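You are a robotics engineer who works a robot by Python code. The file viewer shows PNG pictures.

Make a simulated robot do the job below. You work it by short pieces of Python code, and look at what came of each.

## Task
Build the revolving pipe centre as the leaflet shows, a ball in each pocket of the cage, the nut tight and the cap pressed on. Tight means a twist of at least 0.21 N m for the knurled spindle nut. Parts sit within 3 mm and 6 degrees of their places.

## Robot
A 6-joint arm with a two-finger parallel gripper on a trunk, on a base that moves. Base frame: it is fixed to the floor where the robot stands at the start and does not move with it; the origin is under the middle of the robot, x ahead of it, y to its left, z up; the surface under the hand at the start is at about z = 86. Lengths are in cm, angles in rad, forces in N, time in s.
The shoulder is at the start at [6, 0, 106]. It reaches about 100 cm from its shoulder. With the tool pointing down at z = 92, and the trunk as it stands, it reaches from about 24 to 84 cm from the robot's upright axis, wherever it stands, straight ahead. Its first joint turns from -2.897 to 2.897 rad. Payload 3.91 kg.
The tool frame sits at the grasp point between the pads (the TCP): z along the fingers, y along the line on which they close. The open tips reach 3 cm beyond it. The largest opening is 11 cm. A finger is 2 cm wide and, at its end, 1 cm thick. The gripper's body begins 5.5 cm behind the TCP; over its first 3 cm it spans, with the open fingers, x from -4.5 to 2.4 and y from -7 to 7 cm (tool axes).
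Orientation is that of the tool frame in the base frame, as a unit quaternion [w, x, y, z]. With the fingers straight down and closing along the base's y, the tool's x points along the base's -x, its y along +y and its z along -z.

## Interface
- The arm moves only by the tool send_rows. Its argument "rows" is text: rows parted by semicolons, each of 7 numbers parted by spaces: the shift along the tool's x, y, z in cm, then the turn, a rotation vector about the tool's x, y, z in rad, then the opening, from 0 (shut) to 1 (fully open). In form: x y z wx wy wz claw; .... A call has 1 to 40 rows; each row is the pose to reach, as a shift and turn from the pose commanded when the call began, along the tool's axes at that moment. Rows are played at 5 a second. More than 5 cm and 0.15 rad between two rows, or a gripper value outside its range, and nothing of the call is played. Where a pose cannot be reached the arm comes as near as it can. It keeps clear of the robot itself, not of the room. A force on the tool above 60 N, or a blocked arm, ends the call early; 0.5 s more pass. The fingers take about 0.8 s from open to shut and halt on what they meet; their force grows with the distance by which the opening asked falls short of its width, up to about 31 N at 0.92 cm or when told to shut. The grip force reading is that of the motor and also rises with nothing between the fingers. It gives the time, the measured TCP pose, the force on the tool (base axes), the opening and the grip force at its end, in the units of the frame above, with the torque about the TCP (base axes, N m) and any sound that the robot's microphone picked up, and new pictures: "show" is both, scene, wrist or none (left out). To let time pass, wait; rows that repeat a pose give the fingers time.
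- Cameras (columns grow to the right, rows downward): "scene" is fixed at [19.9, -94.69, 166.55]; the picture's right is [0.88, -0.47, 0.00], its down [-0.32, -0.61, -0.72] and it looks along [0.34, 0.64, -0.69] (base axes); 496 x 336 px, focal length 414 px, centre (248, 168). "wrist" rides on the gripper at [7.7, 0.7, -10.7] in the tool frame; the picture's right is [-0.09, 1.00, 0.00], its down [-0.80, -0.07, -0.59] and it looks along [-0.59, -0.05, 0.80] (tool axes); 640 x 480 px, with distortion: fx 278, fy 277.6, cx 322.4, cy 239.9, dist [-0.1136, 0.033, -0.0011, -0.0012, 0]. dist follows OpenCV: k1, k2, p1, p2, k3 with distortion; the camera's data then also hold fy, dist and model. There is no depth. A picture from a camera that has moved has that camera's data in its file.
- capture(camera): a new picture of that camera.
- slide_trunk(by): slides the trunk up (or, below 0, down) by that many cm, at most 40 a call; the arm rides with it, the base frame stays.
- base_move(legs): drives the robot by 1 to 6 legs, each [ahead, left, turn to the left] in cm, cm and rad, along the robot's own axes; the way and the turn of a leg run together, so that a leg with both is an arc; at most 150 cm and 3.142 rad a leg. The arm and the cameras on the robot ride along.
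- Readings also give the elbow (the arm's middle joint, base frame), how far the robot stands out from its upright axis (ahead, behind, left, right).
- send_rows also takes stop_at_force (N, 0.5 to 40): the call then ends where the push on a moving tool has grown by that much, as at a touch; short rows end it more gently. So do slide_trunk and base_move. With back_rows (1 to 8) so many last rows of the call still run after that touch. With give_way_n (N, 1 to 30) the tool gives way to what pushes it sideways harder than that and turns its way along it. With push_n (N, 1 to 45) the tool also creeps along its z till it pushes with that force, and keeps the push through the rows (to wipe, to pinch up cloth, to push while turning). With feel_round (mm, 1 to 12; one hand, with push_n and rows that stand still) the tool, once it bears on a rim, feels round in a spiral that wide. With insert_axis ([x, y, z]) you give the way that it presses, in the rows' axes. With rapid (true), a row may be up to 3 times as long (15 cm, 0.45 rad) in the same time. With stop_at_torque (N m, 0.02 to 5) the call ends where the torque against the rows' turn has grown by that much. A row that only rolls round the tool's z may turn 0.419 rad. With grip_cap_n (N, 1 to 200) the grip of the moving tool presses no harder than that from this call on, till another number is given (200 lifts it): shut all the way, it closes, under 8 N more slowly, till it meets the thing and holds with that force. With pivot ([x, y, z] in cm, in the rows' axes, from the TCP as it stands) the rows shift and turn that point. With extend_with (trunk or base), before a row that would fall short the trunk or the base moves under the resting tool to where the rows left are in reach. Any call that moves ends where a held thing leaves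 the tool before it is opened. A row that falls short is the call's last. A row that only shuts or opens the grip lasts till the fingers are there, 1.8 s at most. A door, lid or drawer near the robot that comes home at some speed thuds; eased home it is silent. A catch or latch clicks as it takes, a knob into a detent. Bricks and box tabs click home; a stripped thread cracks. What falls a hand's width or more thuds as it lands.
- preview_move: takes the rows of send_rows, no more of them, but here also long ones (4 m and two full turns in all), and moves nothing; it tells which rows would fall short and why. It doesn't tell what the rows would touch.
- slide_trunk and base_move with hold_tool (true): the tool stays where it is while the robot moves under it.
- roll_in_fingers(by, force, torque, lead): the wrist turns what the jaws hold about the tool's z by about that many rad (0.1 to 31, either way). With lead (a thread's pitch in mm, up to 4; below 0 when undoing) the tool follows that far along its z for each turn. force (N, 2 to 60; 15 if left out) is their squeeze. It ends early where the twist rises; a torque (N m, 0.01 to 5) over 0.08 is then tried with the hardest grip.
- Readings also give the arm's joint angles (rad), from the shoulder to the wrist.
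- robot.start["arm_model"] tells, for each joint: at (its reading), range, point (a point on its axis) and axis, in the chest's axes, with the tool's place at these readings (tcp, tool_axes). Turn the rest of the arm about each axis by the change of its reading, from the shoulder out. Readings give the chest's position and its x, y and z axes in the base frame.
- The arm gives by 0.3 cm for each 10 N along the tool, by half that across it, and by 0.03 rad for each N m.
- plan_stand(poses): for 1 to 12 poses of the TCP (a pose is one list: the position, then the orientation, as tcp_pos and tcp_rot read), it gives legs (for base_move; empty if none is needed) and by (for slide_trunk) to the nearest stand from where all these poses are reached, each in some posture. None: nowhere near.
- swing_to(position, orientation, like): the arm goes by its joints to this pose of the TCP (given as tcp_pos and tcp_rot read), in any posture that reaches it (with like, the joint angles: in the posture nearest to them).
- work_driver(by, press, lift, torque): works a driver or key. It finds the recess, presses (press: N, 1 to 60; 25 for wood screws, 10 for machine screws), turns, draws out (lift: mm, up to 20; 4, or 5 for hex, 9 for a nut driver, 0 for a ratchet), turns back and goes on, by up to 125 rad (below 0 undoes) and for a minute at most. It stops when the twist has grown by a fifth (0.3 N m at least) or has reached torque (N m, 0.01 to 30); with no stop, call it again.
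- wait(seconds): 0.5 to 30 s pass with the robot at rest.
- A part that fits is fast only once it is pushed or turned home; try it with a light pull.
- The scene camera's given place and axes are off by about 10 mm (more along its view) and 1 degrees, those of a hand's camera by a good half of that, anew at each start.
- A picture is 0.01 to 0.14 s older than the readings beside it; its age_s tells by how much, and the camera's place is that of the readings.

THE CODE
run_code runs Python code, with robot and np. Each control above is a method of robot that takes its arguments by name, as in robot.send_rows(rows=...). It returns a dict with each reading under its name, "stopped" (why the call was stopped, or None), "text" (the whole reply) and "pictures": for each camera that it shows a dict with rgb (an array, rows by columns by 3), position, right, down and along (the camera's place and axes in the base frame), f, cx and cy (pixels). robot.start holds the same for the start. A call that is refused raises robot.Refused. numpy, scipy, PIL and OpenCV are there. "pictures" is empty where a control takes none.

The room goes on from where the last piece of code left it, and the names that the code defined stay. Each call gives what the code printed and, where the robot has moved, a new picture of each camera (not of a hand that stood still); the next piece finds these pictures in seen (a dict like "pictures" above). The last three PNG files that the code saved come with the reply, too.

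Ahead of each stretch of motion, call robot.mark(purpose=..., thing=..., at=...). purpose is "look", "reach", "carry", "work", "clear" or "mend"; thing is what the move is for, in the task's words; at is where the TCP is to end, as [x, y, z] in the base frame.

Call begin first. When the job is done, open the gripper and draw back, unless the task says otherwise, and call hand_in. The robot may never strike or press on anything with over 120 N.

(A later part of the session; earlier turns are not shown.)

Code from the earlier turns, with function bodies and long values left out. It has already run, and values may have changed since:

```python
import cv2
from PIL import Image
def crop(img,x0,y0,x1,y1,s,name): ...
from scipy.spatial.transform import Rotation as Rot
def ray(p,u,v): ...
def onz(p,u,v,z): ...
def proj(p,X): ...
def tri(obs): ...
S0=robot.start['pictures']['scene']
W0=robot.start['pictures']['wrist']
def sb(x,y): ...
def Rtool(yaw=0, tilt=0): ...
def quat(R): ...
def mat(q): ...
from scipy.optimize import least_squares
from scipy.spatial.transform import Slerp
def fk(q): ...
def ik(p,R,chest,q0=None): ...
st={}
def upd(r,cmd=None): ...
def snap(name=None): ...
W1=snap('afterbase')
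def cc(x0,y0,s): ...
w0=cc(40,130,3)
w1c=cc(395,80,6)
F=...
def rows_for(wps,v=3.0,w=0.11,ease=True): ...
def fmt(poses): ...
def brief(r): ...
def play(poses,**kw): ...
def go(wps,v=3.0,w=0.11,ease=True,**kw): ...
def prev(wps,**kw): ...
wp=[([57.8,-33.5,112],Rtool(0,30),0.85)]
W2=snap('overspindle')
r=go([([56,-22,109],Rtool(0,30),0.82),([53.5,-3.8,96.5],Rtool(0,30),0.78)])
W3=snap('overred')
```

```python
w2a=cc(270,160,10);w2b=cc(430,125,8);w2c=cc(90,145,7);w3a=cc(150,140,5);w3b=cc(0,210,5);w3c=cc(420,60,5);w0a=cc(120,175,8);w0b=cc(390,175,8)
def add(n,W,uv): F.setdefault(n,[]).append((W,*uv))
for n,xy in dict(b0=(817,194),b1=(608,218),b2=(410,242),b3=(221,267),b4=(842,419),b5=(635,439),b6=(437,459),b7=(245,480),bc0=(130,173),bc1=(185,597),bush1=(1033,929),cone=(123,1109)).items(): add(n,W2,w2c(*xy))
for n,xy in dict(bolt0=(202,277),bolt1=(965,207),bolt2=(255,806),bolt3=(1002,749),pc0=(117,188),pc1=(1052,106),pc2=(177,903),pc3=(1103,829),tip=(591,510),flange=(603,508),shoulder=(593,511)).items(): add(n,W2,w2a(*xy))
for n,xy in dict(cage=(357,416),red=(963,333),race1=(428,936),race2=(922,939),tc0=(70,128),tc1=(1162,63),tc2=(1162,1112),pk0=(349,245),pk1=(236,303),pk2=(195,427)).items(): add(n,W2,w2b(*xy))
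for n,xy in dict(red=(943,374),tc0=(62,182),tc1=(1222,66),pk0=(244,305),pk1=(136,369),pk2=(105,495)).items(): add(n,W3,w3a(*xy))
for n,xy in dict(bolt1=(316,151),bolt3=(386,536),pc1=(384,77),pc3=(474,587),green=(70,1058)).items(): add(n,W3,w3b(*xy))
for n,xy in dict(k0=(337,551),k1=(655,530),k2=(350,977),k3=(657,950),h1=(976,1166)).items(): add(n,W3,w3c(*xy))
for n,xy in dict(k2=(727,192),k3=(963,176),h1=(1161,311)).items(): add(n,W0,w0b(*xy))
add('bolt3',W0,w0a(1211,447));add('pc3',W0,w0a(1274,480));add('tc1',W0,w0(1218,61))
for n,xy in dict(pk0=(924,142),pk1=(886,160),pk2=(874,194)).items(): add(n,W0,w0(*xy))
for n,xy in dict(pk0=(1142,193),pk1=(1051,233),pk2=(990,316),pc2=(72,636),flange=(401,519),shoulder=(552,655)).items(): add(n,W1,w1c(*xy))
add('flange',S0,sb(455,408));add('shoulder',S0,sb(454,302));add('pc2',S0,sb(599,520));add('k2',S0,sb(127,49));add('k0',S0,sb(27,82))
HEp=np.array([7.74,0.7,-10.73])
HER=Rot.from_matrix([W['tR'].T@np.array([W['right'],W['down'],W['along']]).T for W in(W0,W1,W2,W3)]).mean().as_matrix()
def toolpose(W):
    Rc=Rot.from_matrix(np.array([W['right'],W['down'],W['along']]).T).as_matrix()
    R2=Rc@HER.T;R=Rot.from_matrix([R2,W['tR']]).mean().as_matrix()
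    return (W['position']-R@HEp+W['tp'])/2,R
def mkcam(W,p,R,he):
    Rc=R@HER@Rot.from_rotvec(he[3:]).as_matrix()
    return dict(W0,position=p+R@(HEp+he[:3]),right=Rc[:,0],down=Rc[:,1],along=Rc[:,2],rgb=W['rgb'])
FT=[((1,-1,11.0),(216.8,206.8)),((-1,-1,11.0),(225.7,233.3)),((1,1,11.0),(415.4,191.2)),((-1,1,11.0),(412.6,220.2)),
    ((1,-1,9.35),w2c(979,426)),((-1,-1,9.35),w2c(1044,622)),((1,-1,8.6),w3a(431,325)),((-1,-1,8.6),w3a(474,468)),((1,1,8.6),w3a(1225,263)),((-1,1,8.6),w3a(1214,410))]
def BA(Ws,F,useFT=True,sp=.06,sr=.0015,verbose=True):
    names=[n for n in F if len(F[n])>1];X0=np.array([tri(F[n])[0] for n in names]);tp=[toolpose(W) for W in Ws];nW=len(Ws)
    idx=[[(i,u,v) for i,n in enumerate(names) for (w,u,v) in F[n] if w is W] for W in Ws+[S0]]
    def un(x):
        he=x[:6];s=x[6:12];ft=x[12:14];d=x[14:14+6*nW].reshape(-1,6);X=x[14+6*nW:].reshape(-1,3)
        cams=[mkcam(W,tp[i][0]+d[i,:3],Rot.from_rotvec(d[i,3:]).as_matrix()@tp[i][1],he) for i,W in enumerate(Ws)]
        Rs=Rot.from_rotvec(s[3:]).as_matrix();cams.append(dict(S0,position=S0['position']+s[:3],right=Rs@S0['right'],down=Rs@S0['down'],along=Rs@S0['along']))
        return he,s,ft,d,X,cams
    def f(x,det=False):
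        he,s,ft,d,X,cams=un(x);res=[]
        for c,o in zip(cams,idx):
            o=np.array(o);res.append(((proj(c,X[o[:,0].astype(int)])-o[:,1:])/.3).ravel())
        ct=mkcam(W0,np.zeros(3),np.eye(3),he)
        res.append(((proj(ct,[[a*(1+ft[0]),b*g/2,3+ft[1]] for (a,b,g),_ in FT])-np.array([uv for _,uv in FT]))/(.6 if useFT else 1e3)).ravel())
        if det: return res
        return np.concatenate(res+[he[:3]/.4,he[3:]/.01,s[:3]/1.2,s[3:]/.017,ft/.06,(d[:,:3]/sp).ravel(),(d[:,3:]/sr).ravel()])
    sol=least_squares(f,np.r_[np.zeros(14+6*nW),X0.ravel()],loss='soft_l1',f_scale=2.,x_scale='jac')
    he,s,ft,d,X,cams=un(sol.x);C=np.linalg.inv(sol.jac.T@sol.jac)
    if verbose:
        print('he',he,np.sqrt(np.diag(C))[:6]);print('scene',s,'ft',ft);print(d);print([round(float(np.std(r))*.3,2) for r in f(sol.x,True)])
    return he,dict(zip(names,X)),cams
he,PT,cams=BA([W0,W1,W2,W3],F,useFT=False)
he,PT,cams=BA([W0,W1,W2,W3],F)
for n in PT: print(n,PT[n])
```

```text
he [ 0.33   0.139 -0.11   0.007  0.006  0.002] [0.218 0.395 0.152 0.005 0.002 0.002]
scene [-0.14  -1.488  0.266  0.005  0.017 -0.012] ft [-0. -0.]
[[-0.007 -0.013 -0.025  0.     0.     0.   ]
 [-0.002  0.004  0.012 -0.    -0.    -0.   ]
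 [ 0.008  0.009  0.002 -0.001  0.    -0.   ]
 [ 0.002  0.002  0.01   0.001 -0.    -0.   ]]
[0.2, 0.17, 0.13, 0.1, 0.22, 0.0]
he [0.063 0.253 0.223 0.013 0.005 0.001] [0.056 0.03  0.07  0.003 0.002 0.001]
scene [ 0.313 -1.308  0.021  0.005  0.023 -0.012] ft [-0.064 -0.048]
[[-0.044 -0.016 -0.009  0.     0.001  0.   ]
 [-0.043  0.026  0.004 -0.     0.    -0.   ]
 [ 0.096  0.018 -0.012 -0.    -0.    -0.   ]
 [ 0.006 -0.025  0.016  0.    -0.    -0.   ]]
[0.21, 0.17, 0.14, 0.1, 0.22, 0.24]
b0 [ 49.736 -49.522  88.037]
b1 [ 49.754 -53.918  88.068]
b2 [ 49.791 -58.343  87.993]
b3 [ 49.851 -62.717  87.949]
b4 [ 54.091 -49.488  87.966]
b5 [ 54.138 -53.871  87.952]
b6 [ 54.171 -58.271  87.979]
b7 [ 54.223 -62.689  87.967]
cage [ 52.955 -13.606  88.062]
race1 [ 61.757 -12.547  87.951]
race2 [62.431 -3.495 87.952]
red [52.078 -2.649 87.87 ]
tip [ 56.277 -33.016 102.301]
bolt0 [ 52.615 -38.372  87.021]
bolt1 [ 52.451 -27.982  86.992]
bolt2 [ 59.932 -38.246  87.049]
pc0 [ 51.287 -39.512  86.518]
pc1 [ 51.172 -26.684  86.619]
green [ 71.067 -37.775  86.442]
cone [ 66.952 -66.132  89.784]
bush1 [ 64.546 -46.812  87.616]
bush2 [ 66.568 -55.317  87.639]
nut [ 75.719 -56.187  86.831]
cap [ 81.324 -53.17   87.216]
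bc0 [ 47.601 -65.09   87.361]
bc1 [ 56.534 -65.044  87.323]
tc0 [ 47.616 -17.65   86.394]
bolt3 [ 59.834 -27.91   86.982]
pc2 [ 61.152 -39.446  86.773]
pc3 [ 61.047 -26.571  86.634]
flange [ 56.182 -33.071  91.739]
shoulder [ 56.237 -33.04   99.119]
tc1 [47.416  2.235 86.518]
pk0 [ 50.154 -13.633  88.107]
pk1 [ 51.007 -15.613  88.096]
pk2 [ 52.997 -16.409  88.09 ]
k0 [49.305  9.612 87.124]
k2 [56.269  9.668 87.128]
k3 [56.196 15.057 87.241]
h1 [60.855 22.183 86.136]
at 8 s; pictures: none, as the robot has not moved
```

```python
from scipy.ndimage import map_coordinates,gaussian_filter1d
def samp(img,uv):
    uv=np.asarray(uv);return np.stack([map_coordinates(img[...,k].astype(float),[uv[...,1],uv[...,0]],order=3,mode='nearest') for k in range(3)],-1)
def circ(c,ctr,r,dr=.25,angs=None,it=2,fixr=False,show=False):
    ctr=np.array(ctr,float);angs=np.radians(np.arange(0,360,5) if angs is None else angs);u=np.stack([np.cos(angs),np.sin(angs),0*angs],1)
    for k in range(it):
        rs=np.linspace(r-dr,r+dr,41);P=ctr+u[:,None]*rs[None,:,None]
        I=samp(c['rgb'],proj(c,P.reshape(-1,3)).reshape(len(angs),-1,2))
        g=np.linalg.norm(gaussian_filter1d(I,2,axis=1,order=1,mode='nearest'),axis=2)
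        j=g.argmax(1);ok=(j>2)&(j<38);E=P[np.arange(len(angs)),j][ok,:2]
        s=least_squares(lambda x:np.r_[np.linalg.norm(E-x[:2],axis=1)-x[2],(x[2]-r)*(100 if fixr else 0)],[*ctr[:2],r],loss='cauchy',f_scale=.02)
        ctr[:2]=s.x[:2];r=s.x[2]
    return ctr,round(float(r),3),round(float(np.median(abs(s.fun))),3),int(ok.sum())
def ortho(c,ctr,half,name=None,px=900,circles=()):
    t=np.linspace(-half,half,px);Y,X=np.meshgrid(ctr[1]+t,ctr[0]+t)
    uv=proj(c,np.stack([X.ravel(),Y.ravel(),np.full(X.size,ctr[2])],1)).reshape(px,px,2).astype(np.float32)
    im=cv2.remap(c['rgb'],uv[...,0],uv[...,1],cv2.INTER_CUBIC)
    for (x,y,r) in circles: cv2.circle(im,(int((y-ctr[1]+half)/2/half*(px-1)*16),int((x-ctr[0]+half)/2/half*(px-1)*16)),int(r/2/half*(px-1)*16),(0,255,255),1,cv2.LINE_AA,4)
    if name: Image.fromarray(im).save(name)
    return im
def overlay(c,curves,box,s,name,gain=1.0):
    x0,y0,x1,y1=box;im=cv2.resize(np.clip(c['rgb'][y0:y1,x0:x1]*float(gain),0,255).astype(np.uint8),None,fx=s,fy=s,interpolation=cv2.INTER_CUBIC)
    for P in curves:
        uv=(proj(c,P)-[x0,y0]+.5)*s-.5
        for a in uv: cv2.circle(im,(int(round(a[0])),int(round(a[1]))),1,(0,255,255),-1)
    if name: Image.fromarray(im).save(name)
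    return im
def ring(ctr,r,n=40):
    a=np.linspace(0,2*np.pi,n,endpoint=False);return np.array(ctr)+r*np.stack([np.cos(a),np.sin(a),0*a],1)
C0,C1,C2,C3,CS=cams
for nm,c in(('C0',C0),('C1',C1),('C2',C2),('C3',C3)):
    for n,r in(('red',3.2),('cage',3.7),('race1',3.7),('race2',3.7),('flange',3.6)):
        try: print(nm,n,circ(c,PT[n],r,.4,it=3),circ(c,PT[n],.97,.25) if n!='flange' else '')
        except Exception as e: print(nm,n,'-')
print(circ(C2,PT['shoulder'],1.0,.2),circ(C2,PT['tip'],.4,.15))
for n in('pk0','pk1','pk2'): print(circ(C2,PT[n],.68,.2),circ(C3,PT[n],.68,.2))
for n in range(8): print(circ(C2,PT['b%d'%n],.7,.2))
overlay(C3,[ring(PT['cage'],3.75),ring(PT['pk2'],.7,20),ring(PT['pk2']-[0,0,.6],.7,20),ring(PT['pk1'],.7,20),ring(PT['pk1']-[0,0,.6],.7,20)],(150,180,260,290),9,'a.png',1.6)
overlay(C1,[ring(PT['cage'],3.75),ring(PT['cage']-[0,0,.6],3.75),ring(PT['race2'],3.75),ring(PT['race2']-[0,0,.6],3.75),ring(PT['race1'],3.75),ring(PT['race1']-[0,0,.6],3.75),ring(PT['red'],3.3),ring(PT['red']-[0,0,.6],3.3)],(520,90,640,215),9,'b.png',1.3)
overlay(CS,[ring(PT['flange'],3.7),ring(PT['flange']-[0,0,.6],3.7),ring(PT['shoulder'],1,16),ring(PT['tip'],.4,8)],(225,140,300,225),12,'c.png',1.5);
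```

```text
C0 red (array([52.159, -2.685, 87.87 ]), 3.369, 0.026, 71) (array([52.139, -2.645, 87.87 ]), 0.988, 0.012, 72)
C0 cage (array([ 53.05 , -13.644,  88.062]), 3.762, 0.04, 72) (array([ 53.068, -13.623,  88.062]), 0.968, 0.012, 72)
C0 race1 (array([ 61.814, -12.559,  87.951]), 3.766, 0.021, 72) (array([ 61.864, -12.569,  87.951]), 0.99, 0.023, 72)
C0 race2 (array([62.518, -3.537, 87.952]), 3.762, 0.023, 71) (array([62.539, -3.485, 87.952]), 0.978, 0.028, 72)
C0 flange (array([ 56.263, -33.078,  91.739]), 3.578, 0.094, 71) 
C1 red (array([52.028, -2.521, 87.87 ]), 3.513, 0.042, 70) (array([52.068, -2.597, 87.87 ]), 0.98, 0.089, 72)
C1 cage (array([ 53.001, -13.601,  88.062]), 3.769, 0.02, 71) (array([ 53.007, -13.567,  88.062]), 0.978, 0.012, 72)
C1 race1 (array([ 61.803, -12.546,  87.951]), 3.763, 0.021, 72) (array([ 61.773, -12.511,  87.951]), 0.97, 0.026, 72)
C1 race2 (array([62.465, -3.535, 87.952]), 3.762, 0.029, 72) (array([62.449, -3.446, 87.952]), 0.98, 0.035, 72)
C1 flange (array([ 56.281, -33.054,  91.739]), 3.567, 0.041, 72) 
C2 red (array([52.114, -2.684, 87.87 ]), 3.371, 0.019, 72) (array([52.105, -2.66 , 87.87 ]), 1.035, 0.013, 72)
C2 cage (array([ 52.967, -13.617,  88.062]), 3.775, 0.02, 72) (array([ 52.97 , -13.605,  88.062]), 0.969, 0.001, 72)
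C2 race1 (array([ 61.776, -12.556,  87.951]), 3.742, 0.018, 69) (array([ 61.785, -12.552,  87.951]), 1.023, 0.012, 72)
C2 race2 (array([62.474, -3.522, 87.952]), 3.741, 0.019, 72) (array([62.482, -3.492, 87.952]), 1.035, 0.013, 72)
C2 flange (array([ 56.231, -33.103,  91.739]), 3.581, 0.02, 72) 
C3 red (array([52.117, -2.67 , 87.87 ]), 3.379, 0.001, 72) (array([52.081, -2.648, 87.87 ]), 1.029, 0.012, 72)
C3 cage (array([ 52.99 , -13.639,  88.062]), 3.744, 0.184, 68) (array([ 52.948, -13.607,  88.062]), 0.962, 0.121, 70)
C3 race1 (array([ 61.793, -12.512,  87.951]), 3.772, 0.131, 68) (array([ 61.601, -12.625,  87.951]), 0.908, 0.072, 66)
C3 race2 (array([62.532, -3.437, 87.952]), 3.92, 0.164, 66) (array([62.473, -3.552, 87.952]), 1.13, 0.079, 68)
C3 flange (array([ 56.483, -32.973,  91.739]), 3.486, 0.162, 63) 
(array([ 56.245, -33.073,  99.119]), 0.991, 0.008, 72) (array([ 56.205, -32.94 , 102.301]), 0.517, 0.018, 67)
(array([ 50.171, -13.658,  88.107]), 0.684, 0.009, 72) (array([ 50.18 , -13.651,  88.107]), 0.728, 0.009, 72)
(array([ 51.014, -15.62 ,  88.096]), 0.689, 0.011, 72) (array([ 51.026, -15.619,  88.096]), 0.724, 0.007, 72)
(array([ 52.994, -16.42 ,  88.09 ]), 0.681, 0.001, 72) (array([ 53.012, -16.423,  88.09 ]), 0.724, 0.009, 72)
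(array([ 49.728, -49.579,  88.037]), 0.59, 0.022, 72)
(array([ 49.777, -53.958,  88.068]), 0.59, 0.018, 72)
(array([ 49.816, -58.368,  87.993]), 0.579, 0.026, 72)
(array([ 49.85 , -62.77 ,  87.949]), 0.601, 0.03, 72)
(array([ 54.115, -49.575,  87.966]), 0.593, 0.018, 72)
(array([ 54.125, -54.003,  87.952]), 0.584, 0.025, 72)
(array([ 54.161, -58.383,  87.979]), 0.597, 0.021, 72)
(array([ 54.209, -62.803,  87.967]), 0.614, 0.024, 72)
at 8 s; pictures: a.png, b.png, c.png
```

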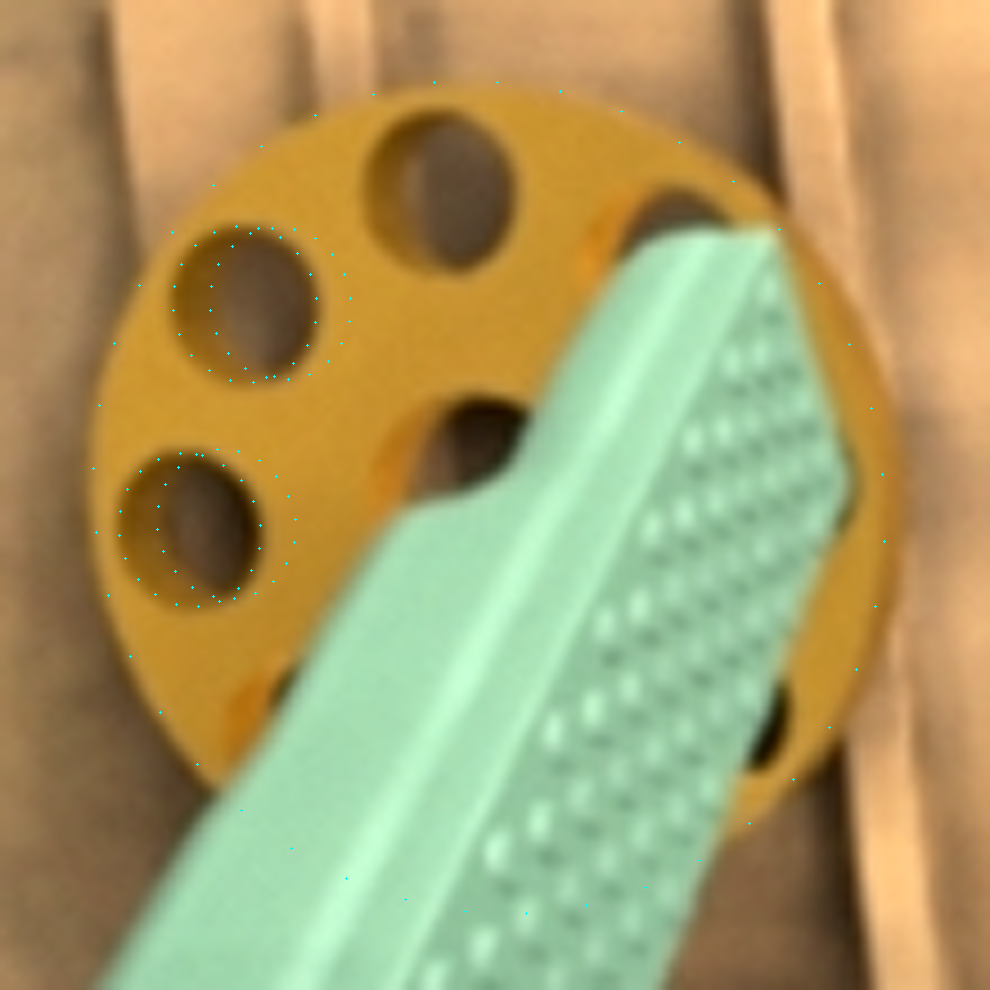

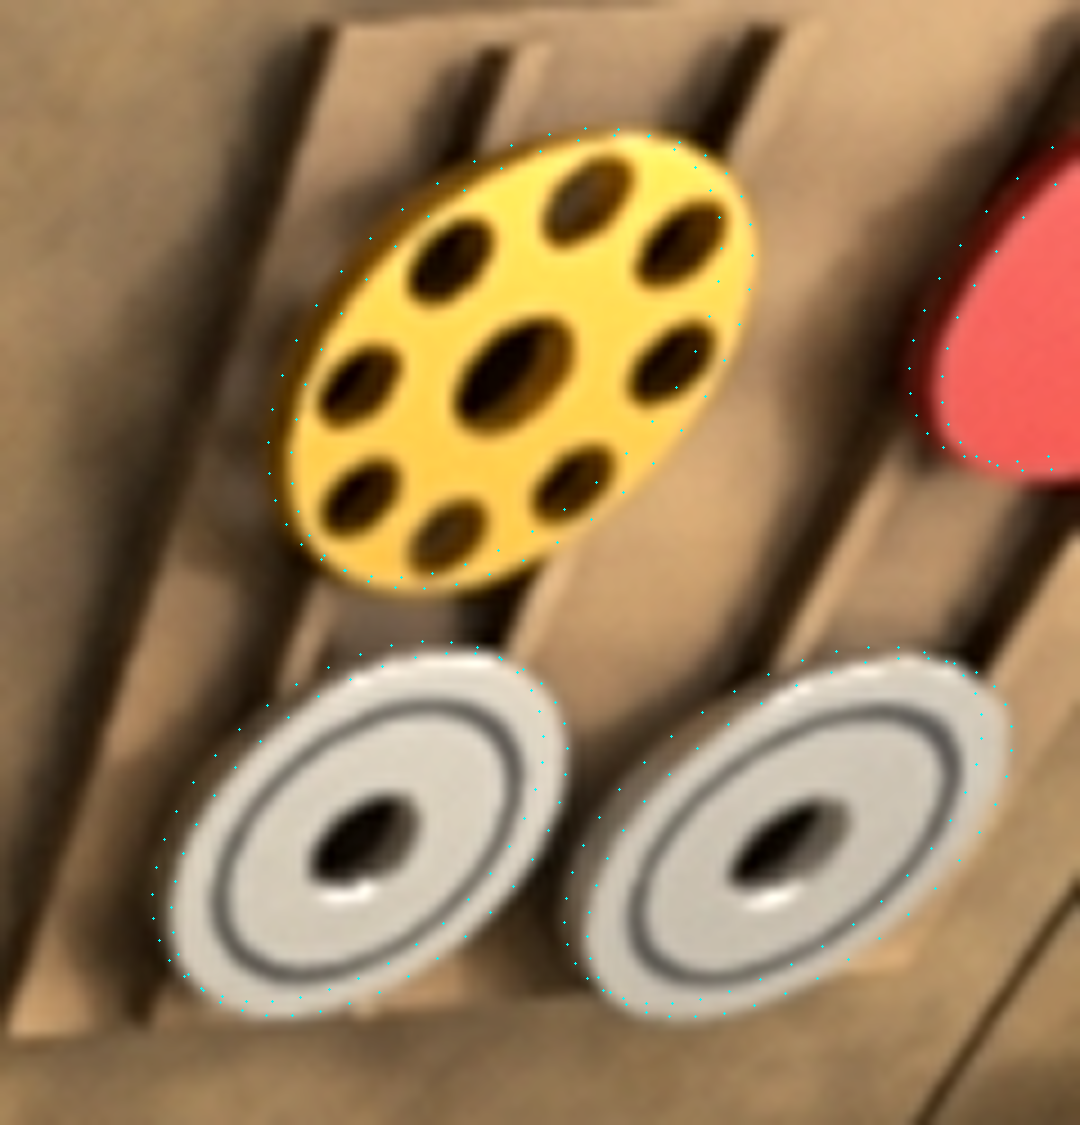

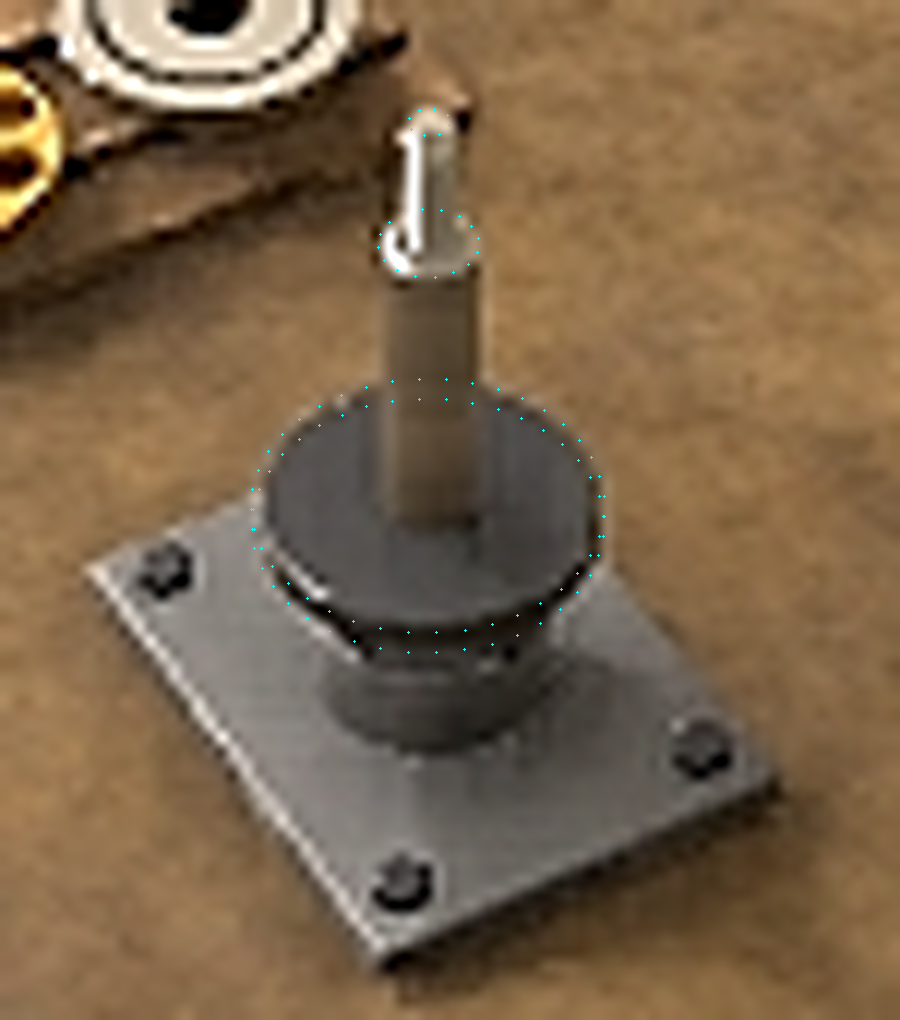

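```python
def camof(W):
    p,R=toolpose(W);return mkcam(W,p,R,he)
def toolcam(W): return mkcam(W,np.zeros(3),np.eye(3),he)
RT=Rtool(0,30)
Gt=np.array([-0.45,0,2.56])
def tcp_for(G,R,Gt): return np.array(G,float)-R@Gt
p=tcp_for([52.11,-2.67,87.62],RT,Gt);print(p)
robot.mark(purpose='reach',thing='red washer',at=p.tolist())
r=go([(p+[0,0,2.5],RT,.75),(p,RT,.73)],v=2.0,stop_at_force=8)
W=snap('redopen');c=camof(W);print(toolpose(W)[0],st['cp'])
print(circ(c,[52.11,-2.67,87.87],3.38,.3),circ(c,[52.11,-2.67,87.87],1.03,.3))
crop(W['rgb'],220,140,420,310,6,'a.png')
```

```text
[53.    -2.67  90.062]
{'stopped': None, 'clock': 11.4, 'tcp_pos': [52.83, -2.78, 90.14], 'wrist_force': [0.3, 0.8, -0.3], 'ft_torque': [-0.01, 0.02, -0.01], 'grip_width': 8.1, 'grip_force': 0.0}
  >> joints allow a turn about the tool's z of: [2.443, -3.491]
[52.797 -2.812 90.095] [53.    -2.67  90.062]
(array([52.166, -2.626, 87.87 ]), 3.37, 0.008, 72) (array([52.142, -2.599, 87.87 ]), 1.027, 0.013, 72)
at 11 s; pictures: scene, wrist, a.png
```

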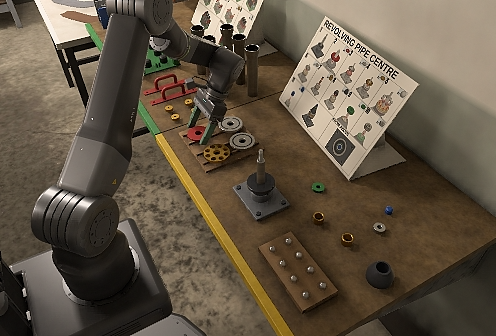

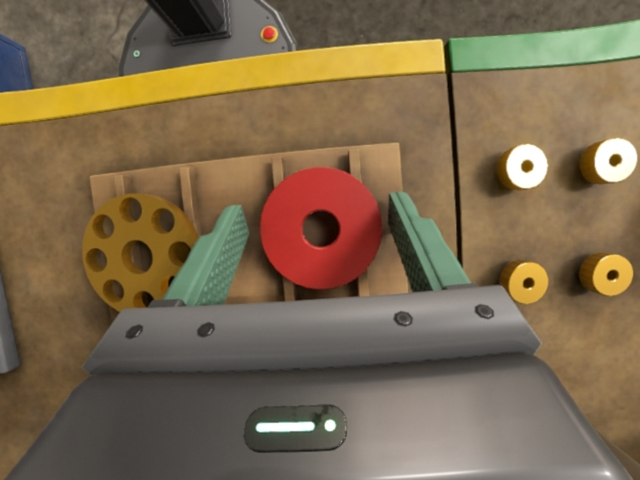

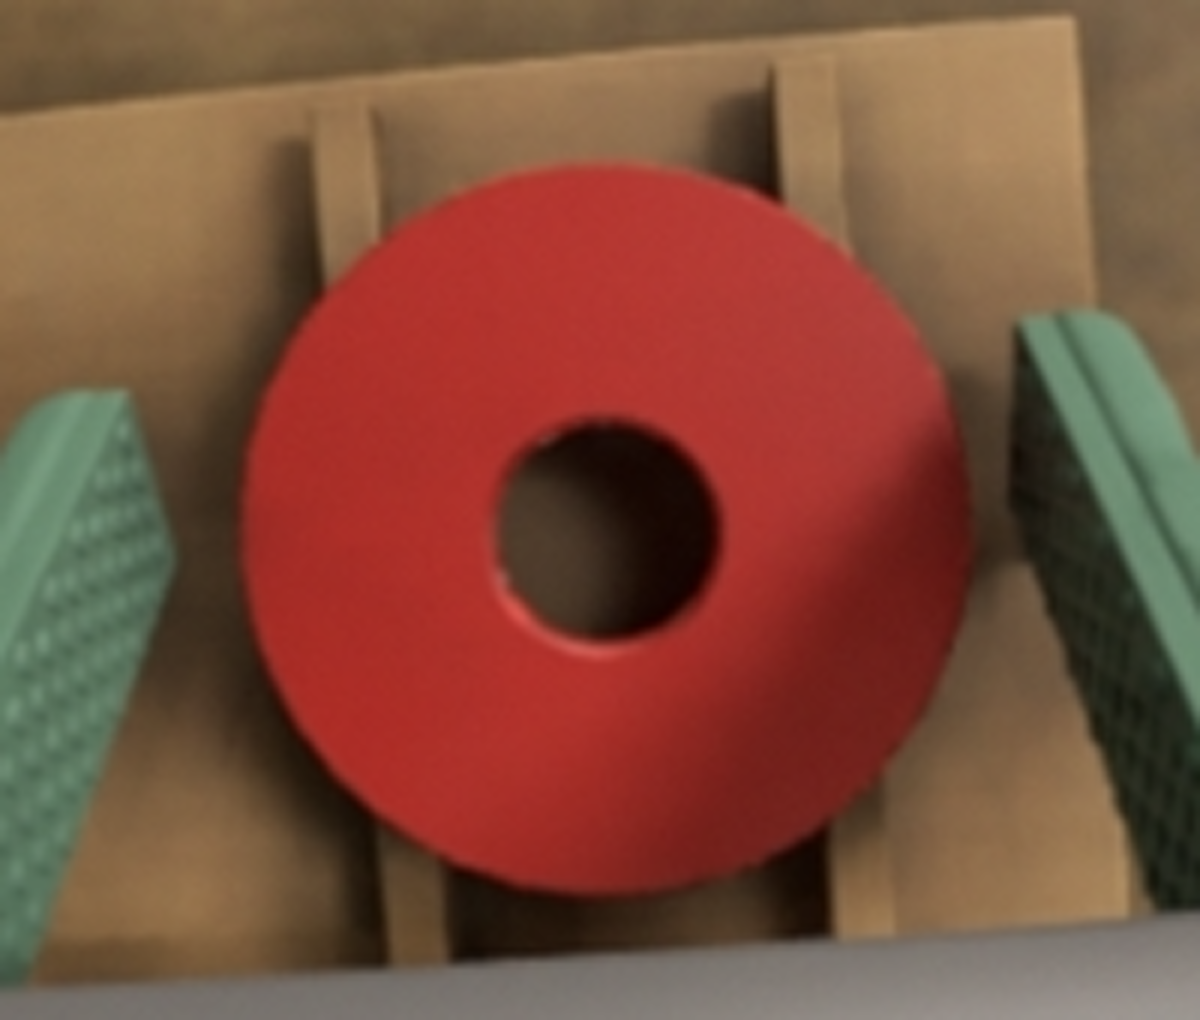

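```python
st['cR']=Rot.from_euler('z',.0031).as_matrix()@st['cR'];st['cp']=np.array([52.77,-2.84,90.08])
robot.mark(purpose='reach',thing='red washer',at=p.tolist())
r=play([(p,RT,.70),(p,RT,.45)])
W=snap('redheld');c=camof(W);print(toolpose(W)[0],st['cp'])
print(circ(c,[52.11,-2.67,87.87],3.38,.3),circ(c,[52.11,-2.67,87.87],1.03,.3))
crop(W['rgb'],220,140,420,310,6,'a.png')
```

```text
{'stopped': None, 'clock': 12.3, 'tcp_pos': [53.06, -2.52, 90.14], 'wrist_force': [-0.3, -0.4, 0.0], 'ft_torque': [0.01, -0.02, 0.05], 'grip_width': 6.67, 'grip_force': 31.0}
  >> joints allow a turn about the tool's z of: [2.443, -3.491]
[53.015 -2.542 90.139] [53.    -2.67  90.062]
(array([52.207, -2.577, 87.87 ]), 3.38, 0.014, 72) (array([52.173, -2.551, 87.87 ]), 1.035, 0.014, 72)
at 12 s; pictures: scene, wrist, a.png
```

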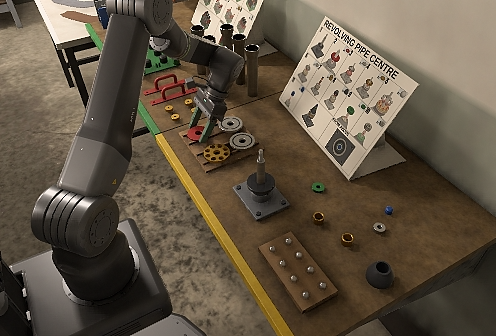

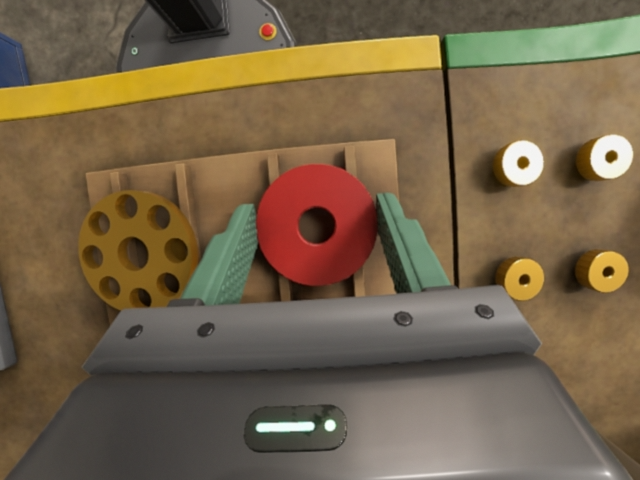

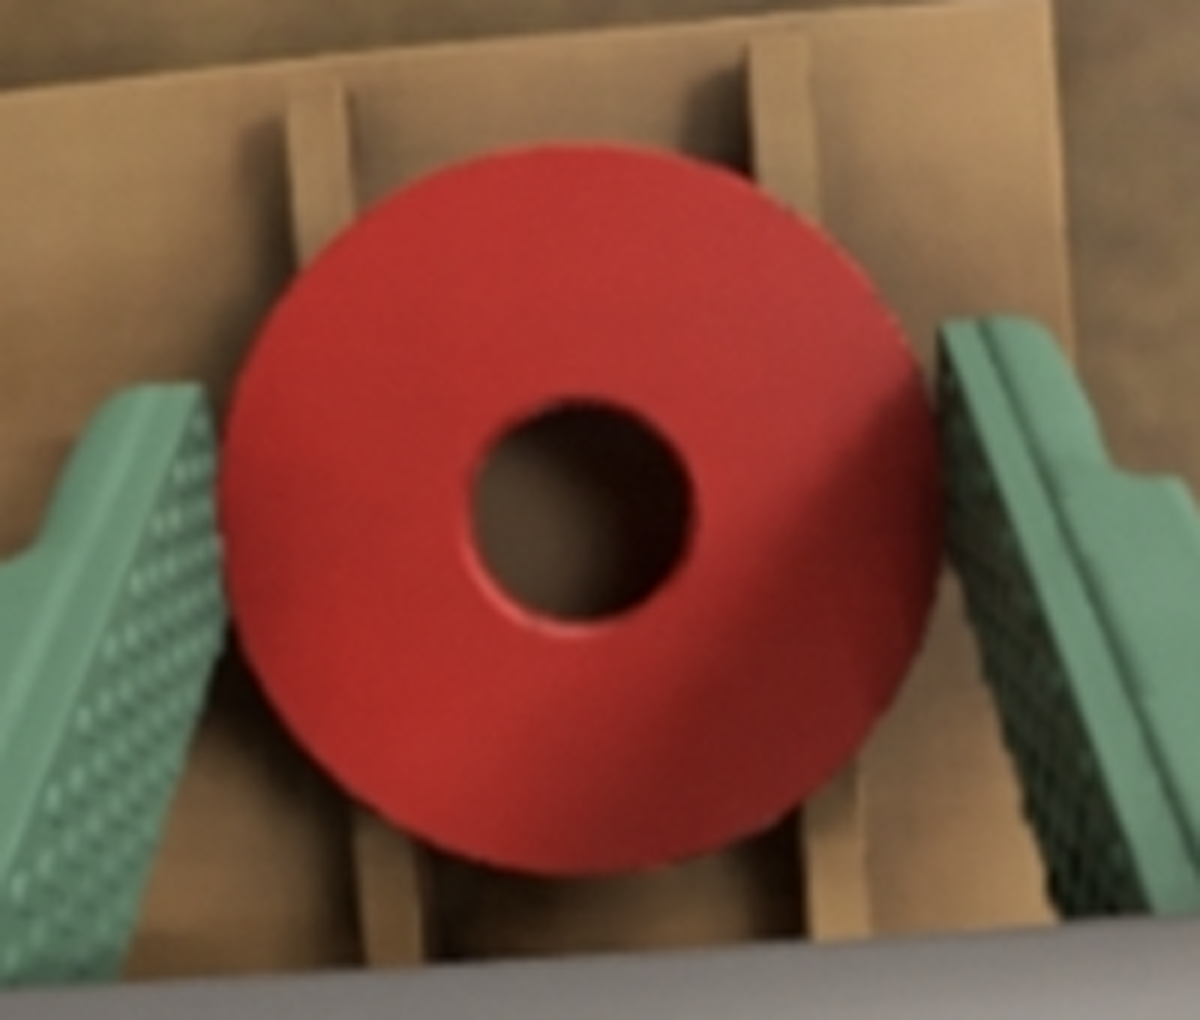

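```python
AX=np.array([56.24,-33.08])
off=np.array([-0.81,-0.035,-2.27])   # held part's top centre from the TCP, base axes
tgt=np.r_[AX,103.7]-off
robot.mark(purpose='carry',thing='red washer',at=(np.r_[AX,92.5]-off).tolist())
g=.45
r=go([(p+[0,0,3],RT,g),([54,-10,101],RT,g),([56,-22,107.2],RT,g),([56.9,-31,107.2],RT,g),(tgt,RT,g)],v=2.8)
W=snap('redhover');c=camof(W);tp=toolpose(W)[0];print(tp,st['cp'])
print('held',circ(c,tp+off,3.38,.3),circ(c,tp+off,1.03,.2))
print('shoulder',circ(c,np.r_[AX,99.1],.99,.2))
crop(W['rgb'],220,140,420,310,6,'a.png')
```

```text
{'stopped': None, 'clock': 15.8, 'tcp_pos': [57.32, -32.85, 106.1], 'wrist_force': [0.3, 0.0, 0.0], 'ft_torque': [-0.02, 0.0, -0.04], 'grip_width': 6.67, 'grip_force': 30.8}
  >> joints allow a turn about the tool's z of: [2.793, -3.142]
[ 57.251 -32.859 106.083] [ 57.05  -33.045 105.97 ]
held (array([ 56.432, -32.898, 103.813]), 3.381, 0.014, 71) (array([ 56.431, -32.876, 103.813]), 1.005, 0.01, 72)
shoulder (array([ 56.278, -33.079,  99.1  ]), 0.988, 0.013, 71)
at 16 s; pictures: scene, wrist, a.png
```

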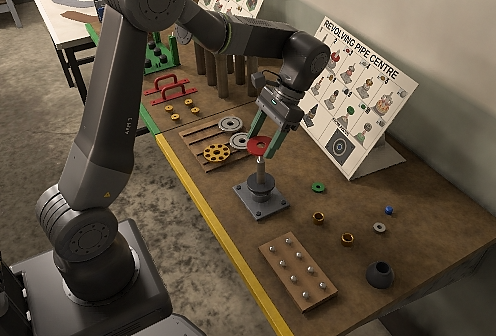

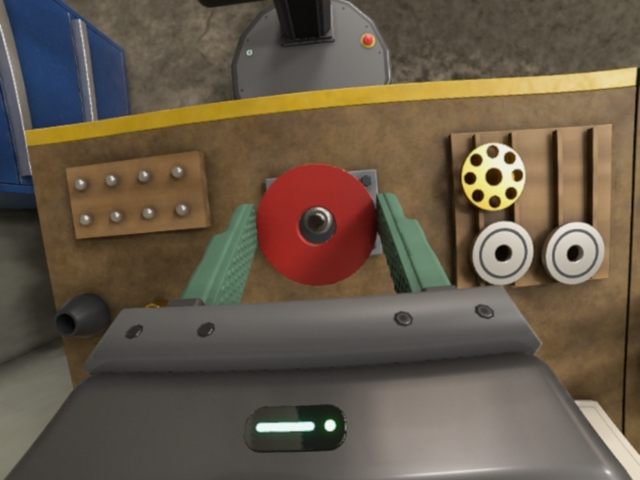

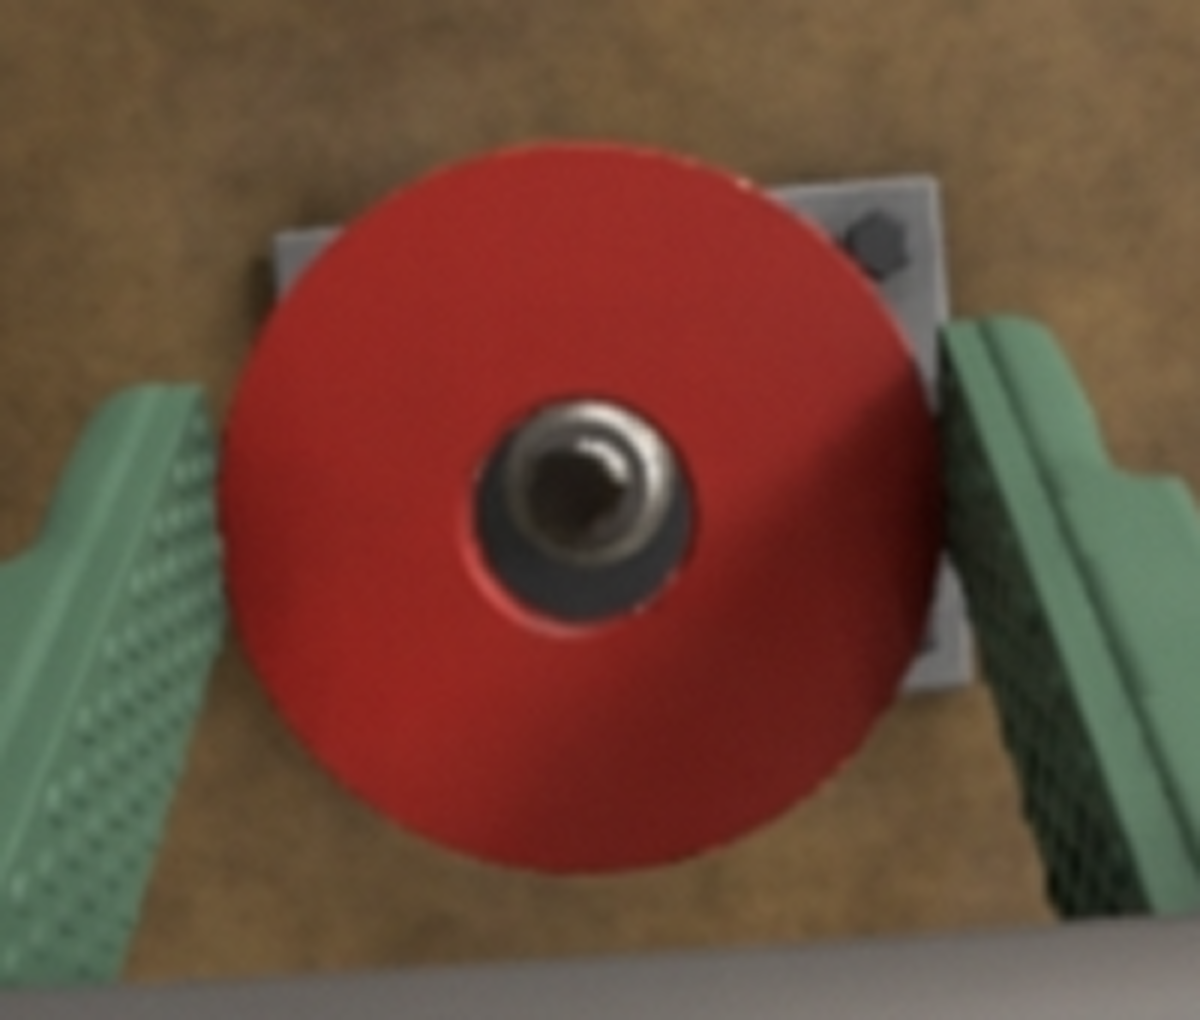

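```python
def rebase(W):
    st['cp']=toolpose(W)[0].copy()
rebase(W)
t=st['cp']+[-0.155,-0.19,100.15-103.81]
r=go([(t+[0,0,2.2],RT,g),(t,RT,g)],v=1.5)
W=snap('redhover2');c=camof(W);tp=toolpose(W)[0];print(tp,st['cp'])
print('held',circ(c,tp+off,3.38,.3),circ(c,tp+off,1.03,.2))
print('stud',circ(c,np.r_[AX,102.2],.5,.15))
ortho(c,np.r_[AX,99.1],1.6,'a.png');
```

```text
{'stopped': None, 'clock': 17.1, 'tcp_pos': [57.13, -33.1, 102.47], 'wrist_force': [0.1, -0.3, 0.5], 'ft_torque': [-0.01, -0.01, -0.01], 'grip_width': 6.67, 'grip_force': 30.8}
  >> joints allow a turn about the tool's z of: [2.793, -3.142]
[ 57.046 -33.14  102.424] [ 57.096 -33.049 102.423]
held (array([ 56.233, -33.177, 100.154]), 3.384, 0.014, 71) (array([ 56.203, -33.121, 100.154]), 1.052, 0.016, 72)
stud (array([ 56.168, -33.035, 102.2  ]), 0.511, 0.02, 72)
at 17 s; pictures: scene, wrist, a.png
```

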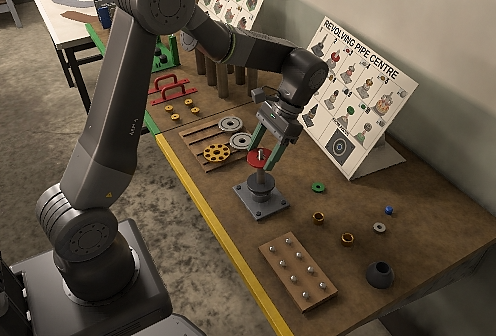

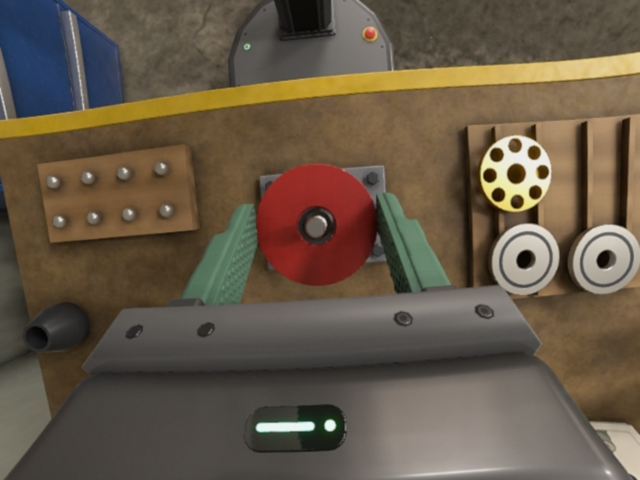

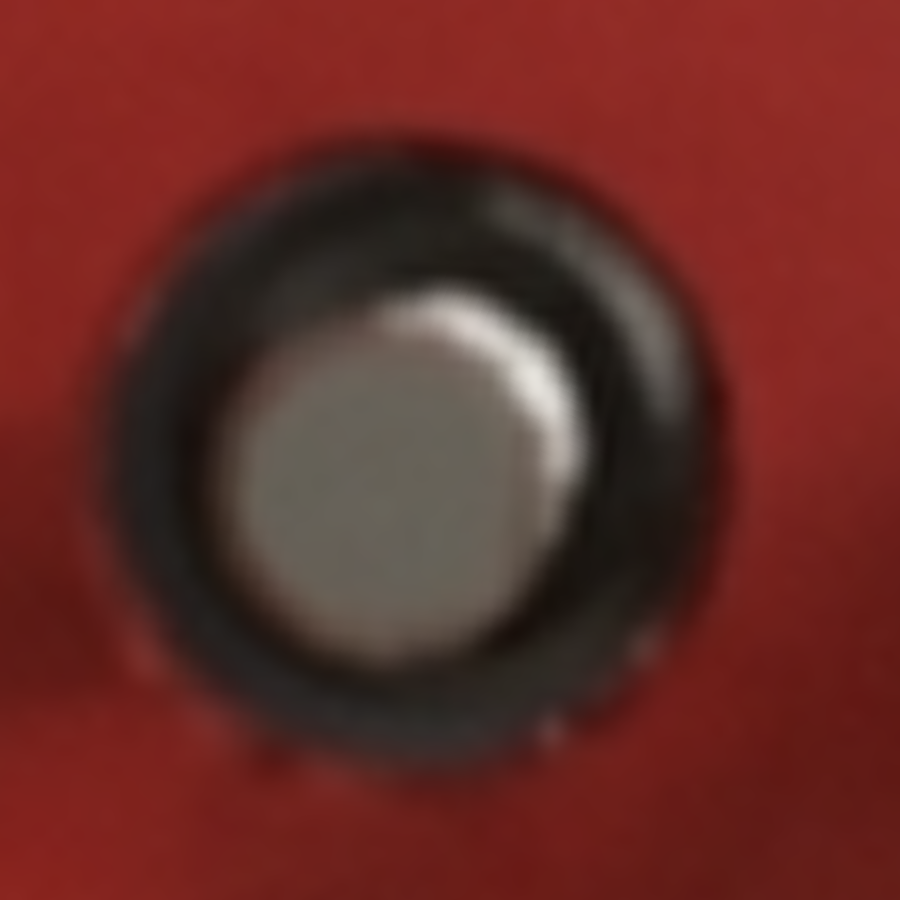

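```python
b=st['cp']+[-0.03,0.08,0]
zs=[102.1,101.7,101.3,100.9,100.4,99.9,99.4,98.9,98.4,97.9,97.4,96.9,96.4,95.9,95.5,95.2,95.0,94.85,94.7,94.55,94.4]
r=play([(np.r_[b[:2],z],RT,g) for z in zs],stop_at_force=5)
W=snap('reddown');c=camof(W);tp=toolpose(W)[0];print(tp,st['cp'])
print('held',circ(c,tp+off,3.38,.3))
print('stud',circ(c,np.r_[AX,102.2],.5,.15))
```

```text
{'stopped': "stopped in row 18: the force on the tool changed by as much as was asked; the commanded pose now lies on the row's line, as far along as the tool got", 'clock': 21.1, 'tcp_pos': [56.98, -33.04, 95.32], 'wrist_force': [2.4, 0.2, -0.3], 'ft_torque': [-0.01, 0.0, 0.04], 'grip_width': 6.67, 'grip_force': 31.0}
  >> joints allow a turn about the tool's z of: [2.793, -3.142]
  >> stopped in row 18: the force on the tool changed by as much as was asked; the commanded pose now lies on the row's line, as far along as the tool got
[ 57.    -33.063  95.329] [ 56.98 -33.04  95.32]
held (array([ 56.204, -33.108,  93.059]), 3.365, 0.002, 72)
stud (array([ 56.26 , -33.077, 102.2  ]), 0.475, 0.016, 70)
at 21 s; pictures: scene, wrist
```

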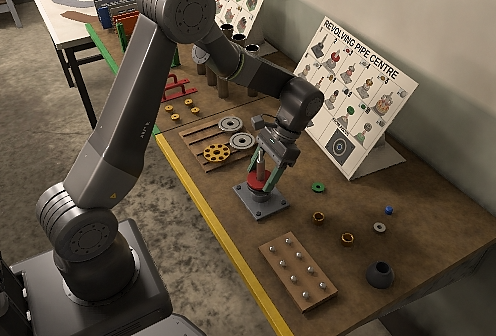

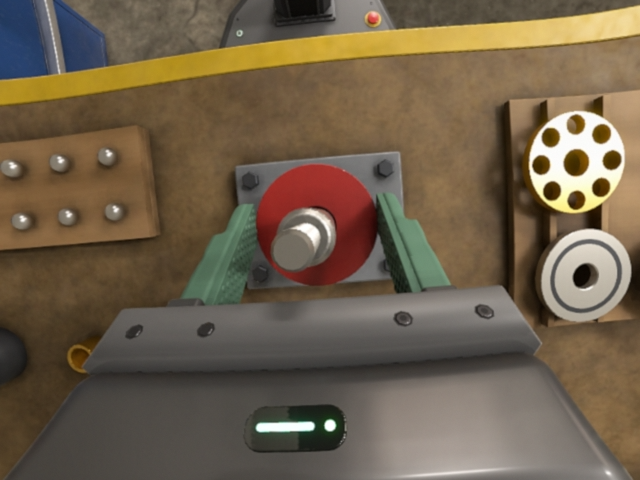

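```python
def scam(): return dict(CS,rgb=robot.capture(camera='scene')['pictures']['scene']['rgb'])
s=scam()
overlay(s,[ring(np.r_[AX,93.06],3.38),ring(np.r_[AX,91.74],3.58)],(225,140,300,225),12,'a.png',1.6)
ims=[]
for C,box in((C1,(425,130,515,215)),(C0,(195,190,285,275))):
    ims.append(overlay(C,[ring(np.r_[AX,91.74],3.58,60),ring(np.r_[AX,99.1],.99,16),ring(np.r_[AX,102.2],.5,10)],box,9,None,2.0))
Image.fromarray(np.hstack(ims)).save('b.png')
overlay(c,[ring(np.r_[AX,102.2],.5,24),ring(np.r_[AX,99.1],.99,30)],(250,180,370,290),9,'c.png',1.2);
```

```text
at 21 s; pictures: a.png, b.png, c.png
```

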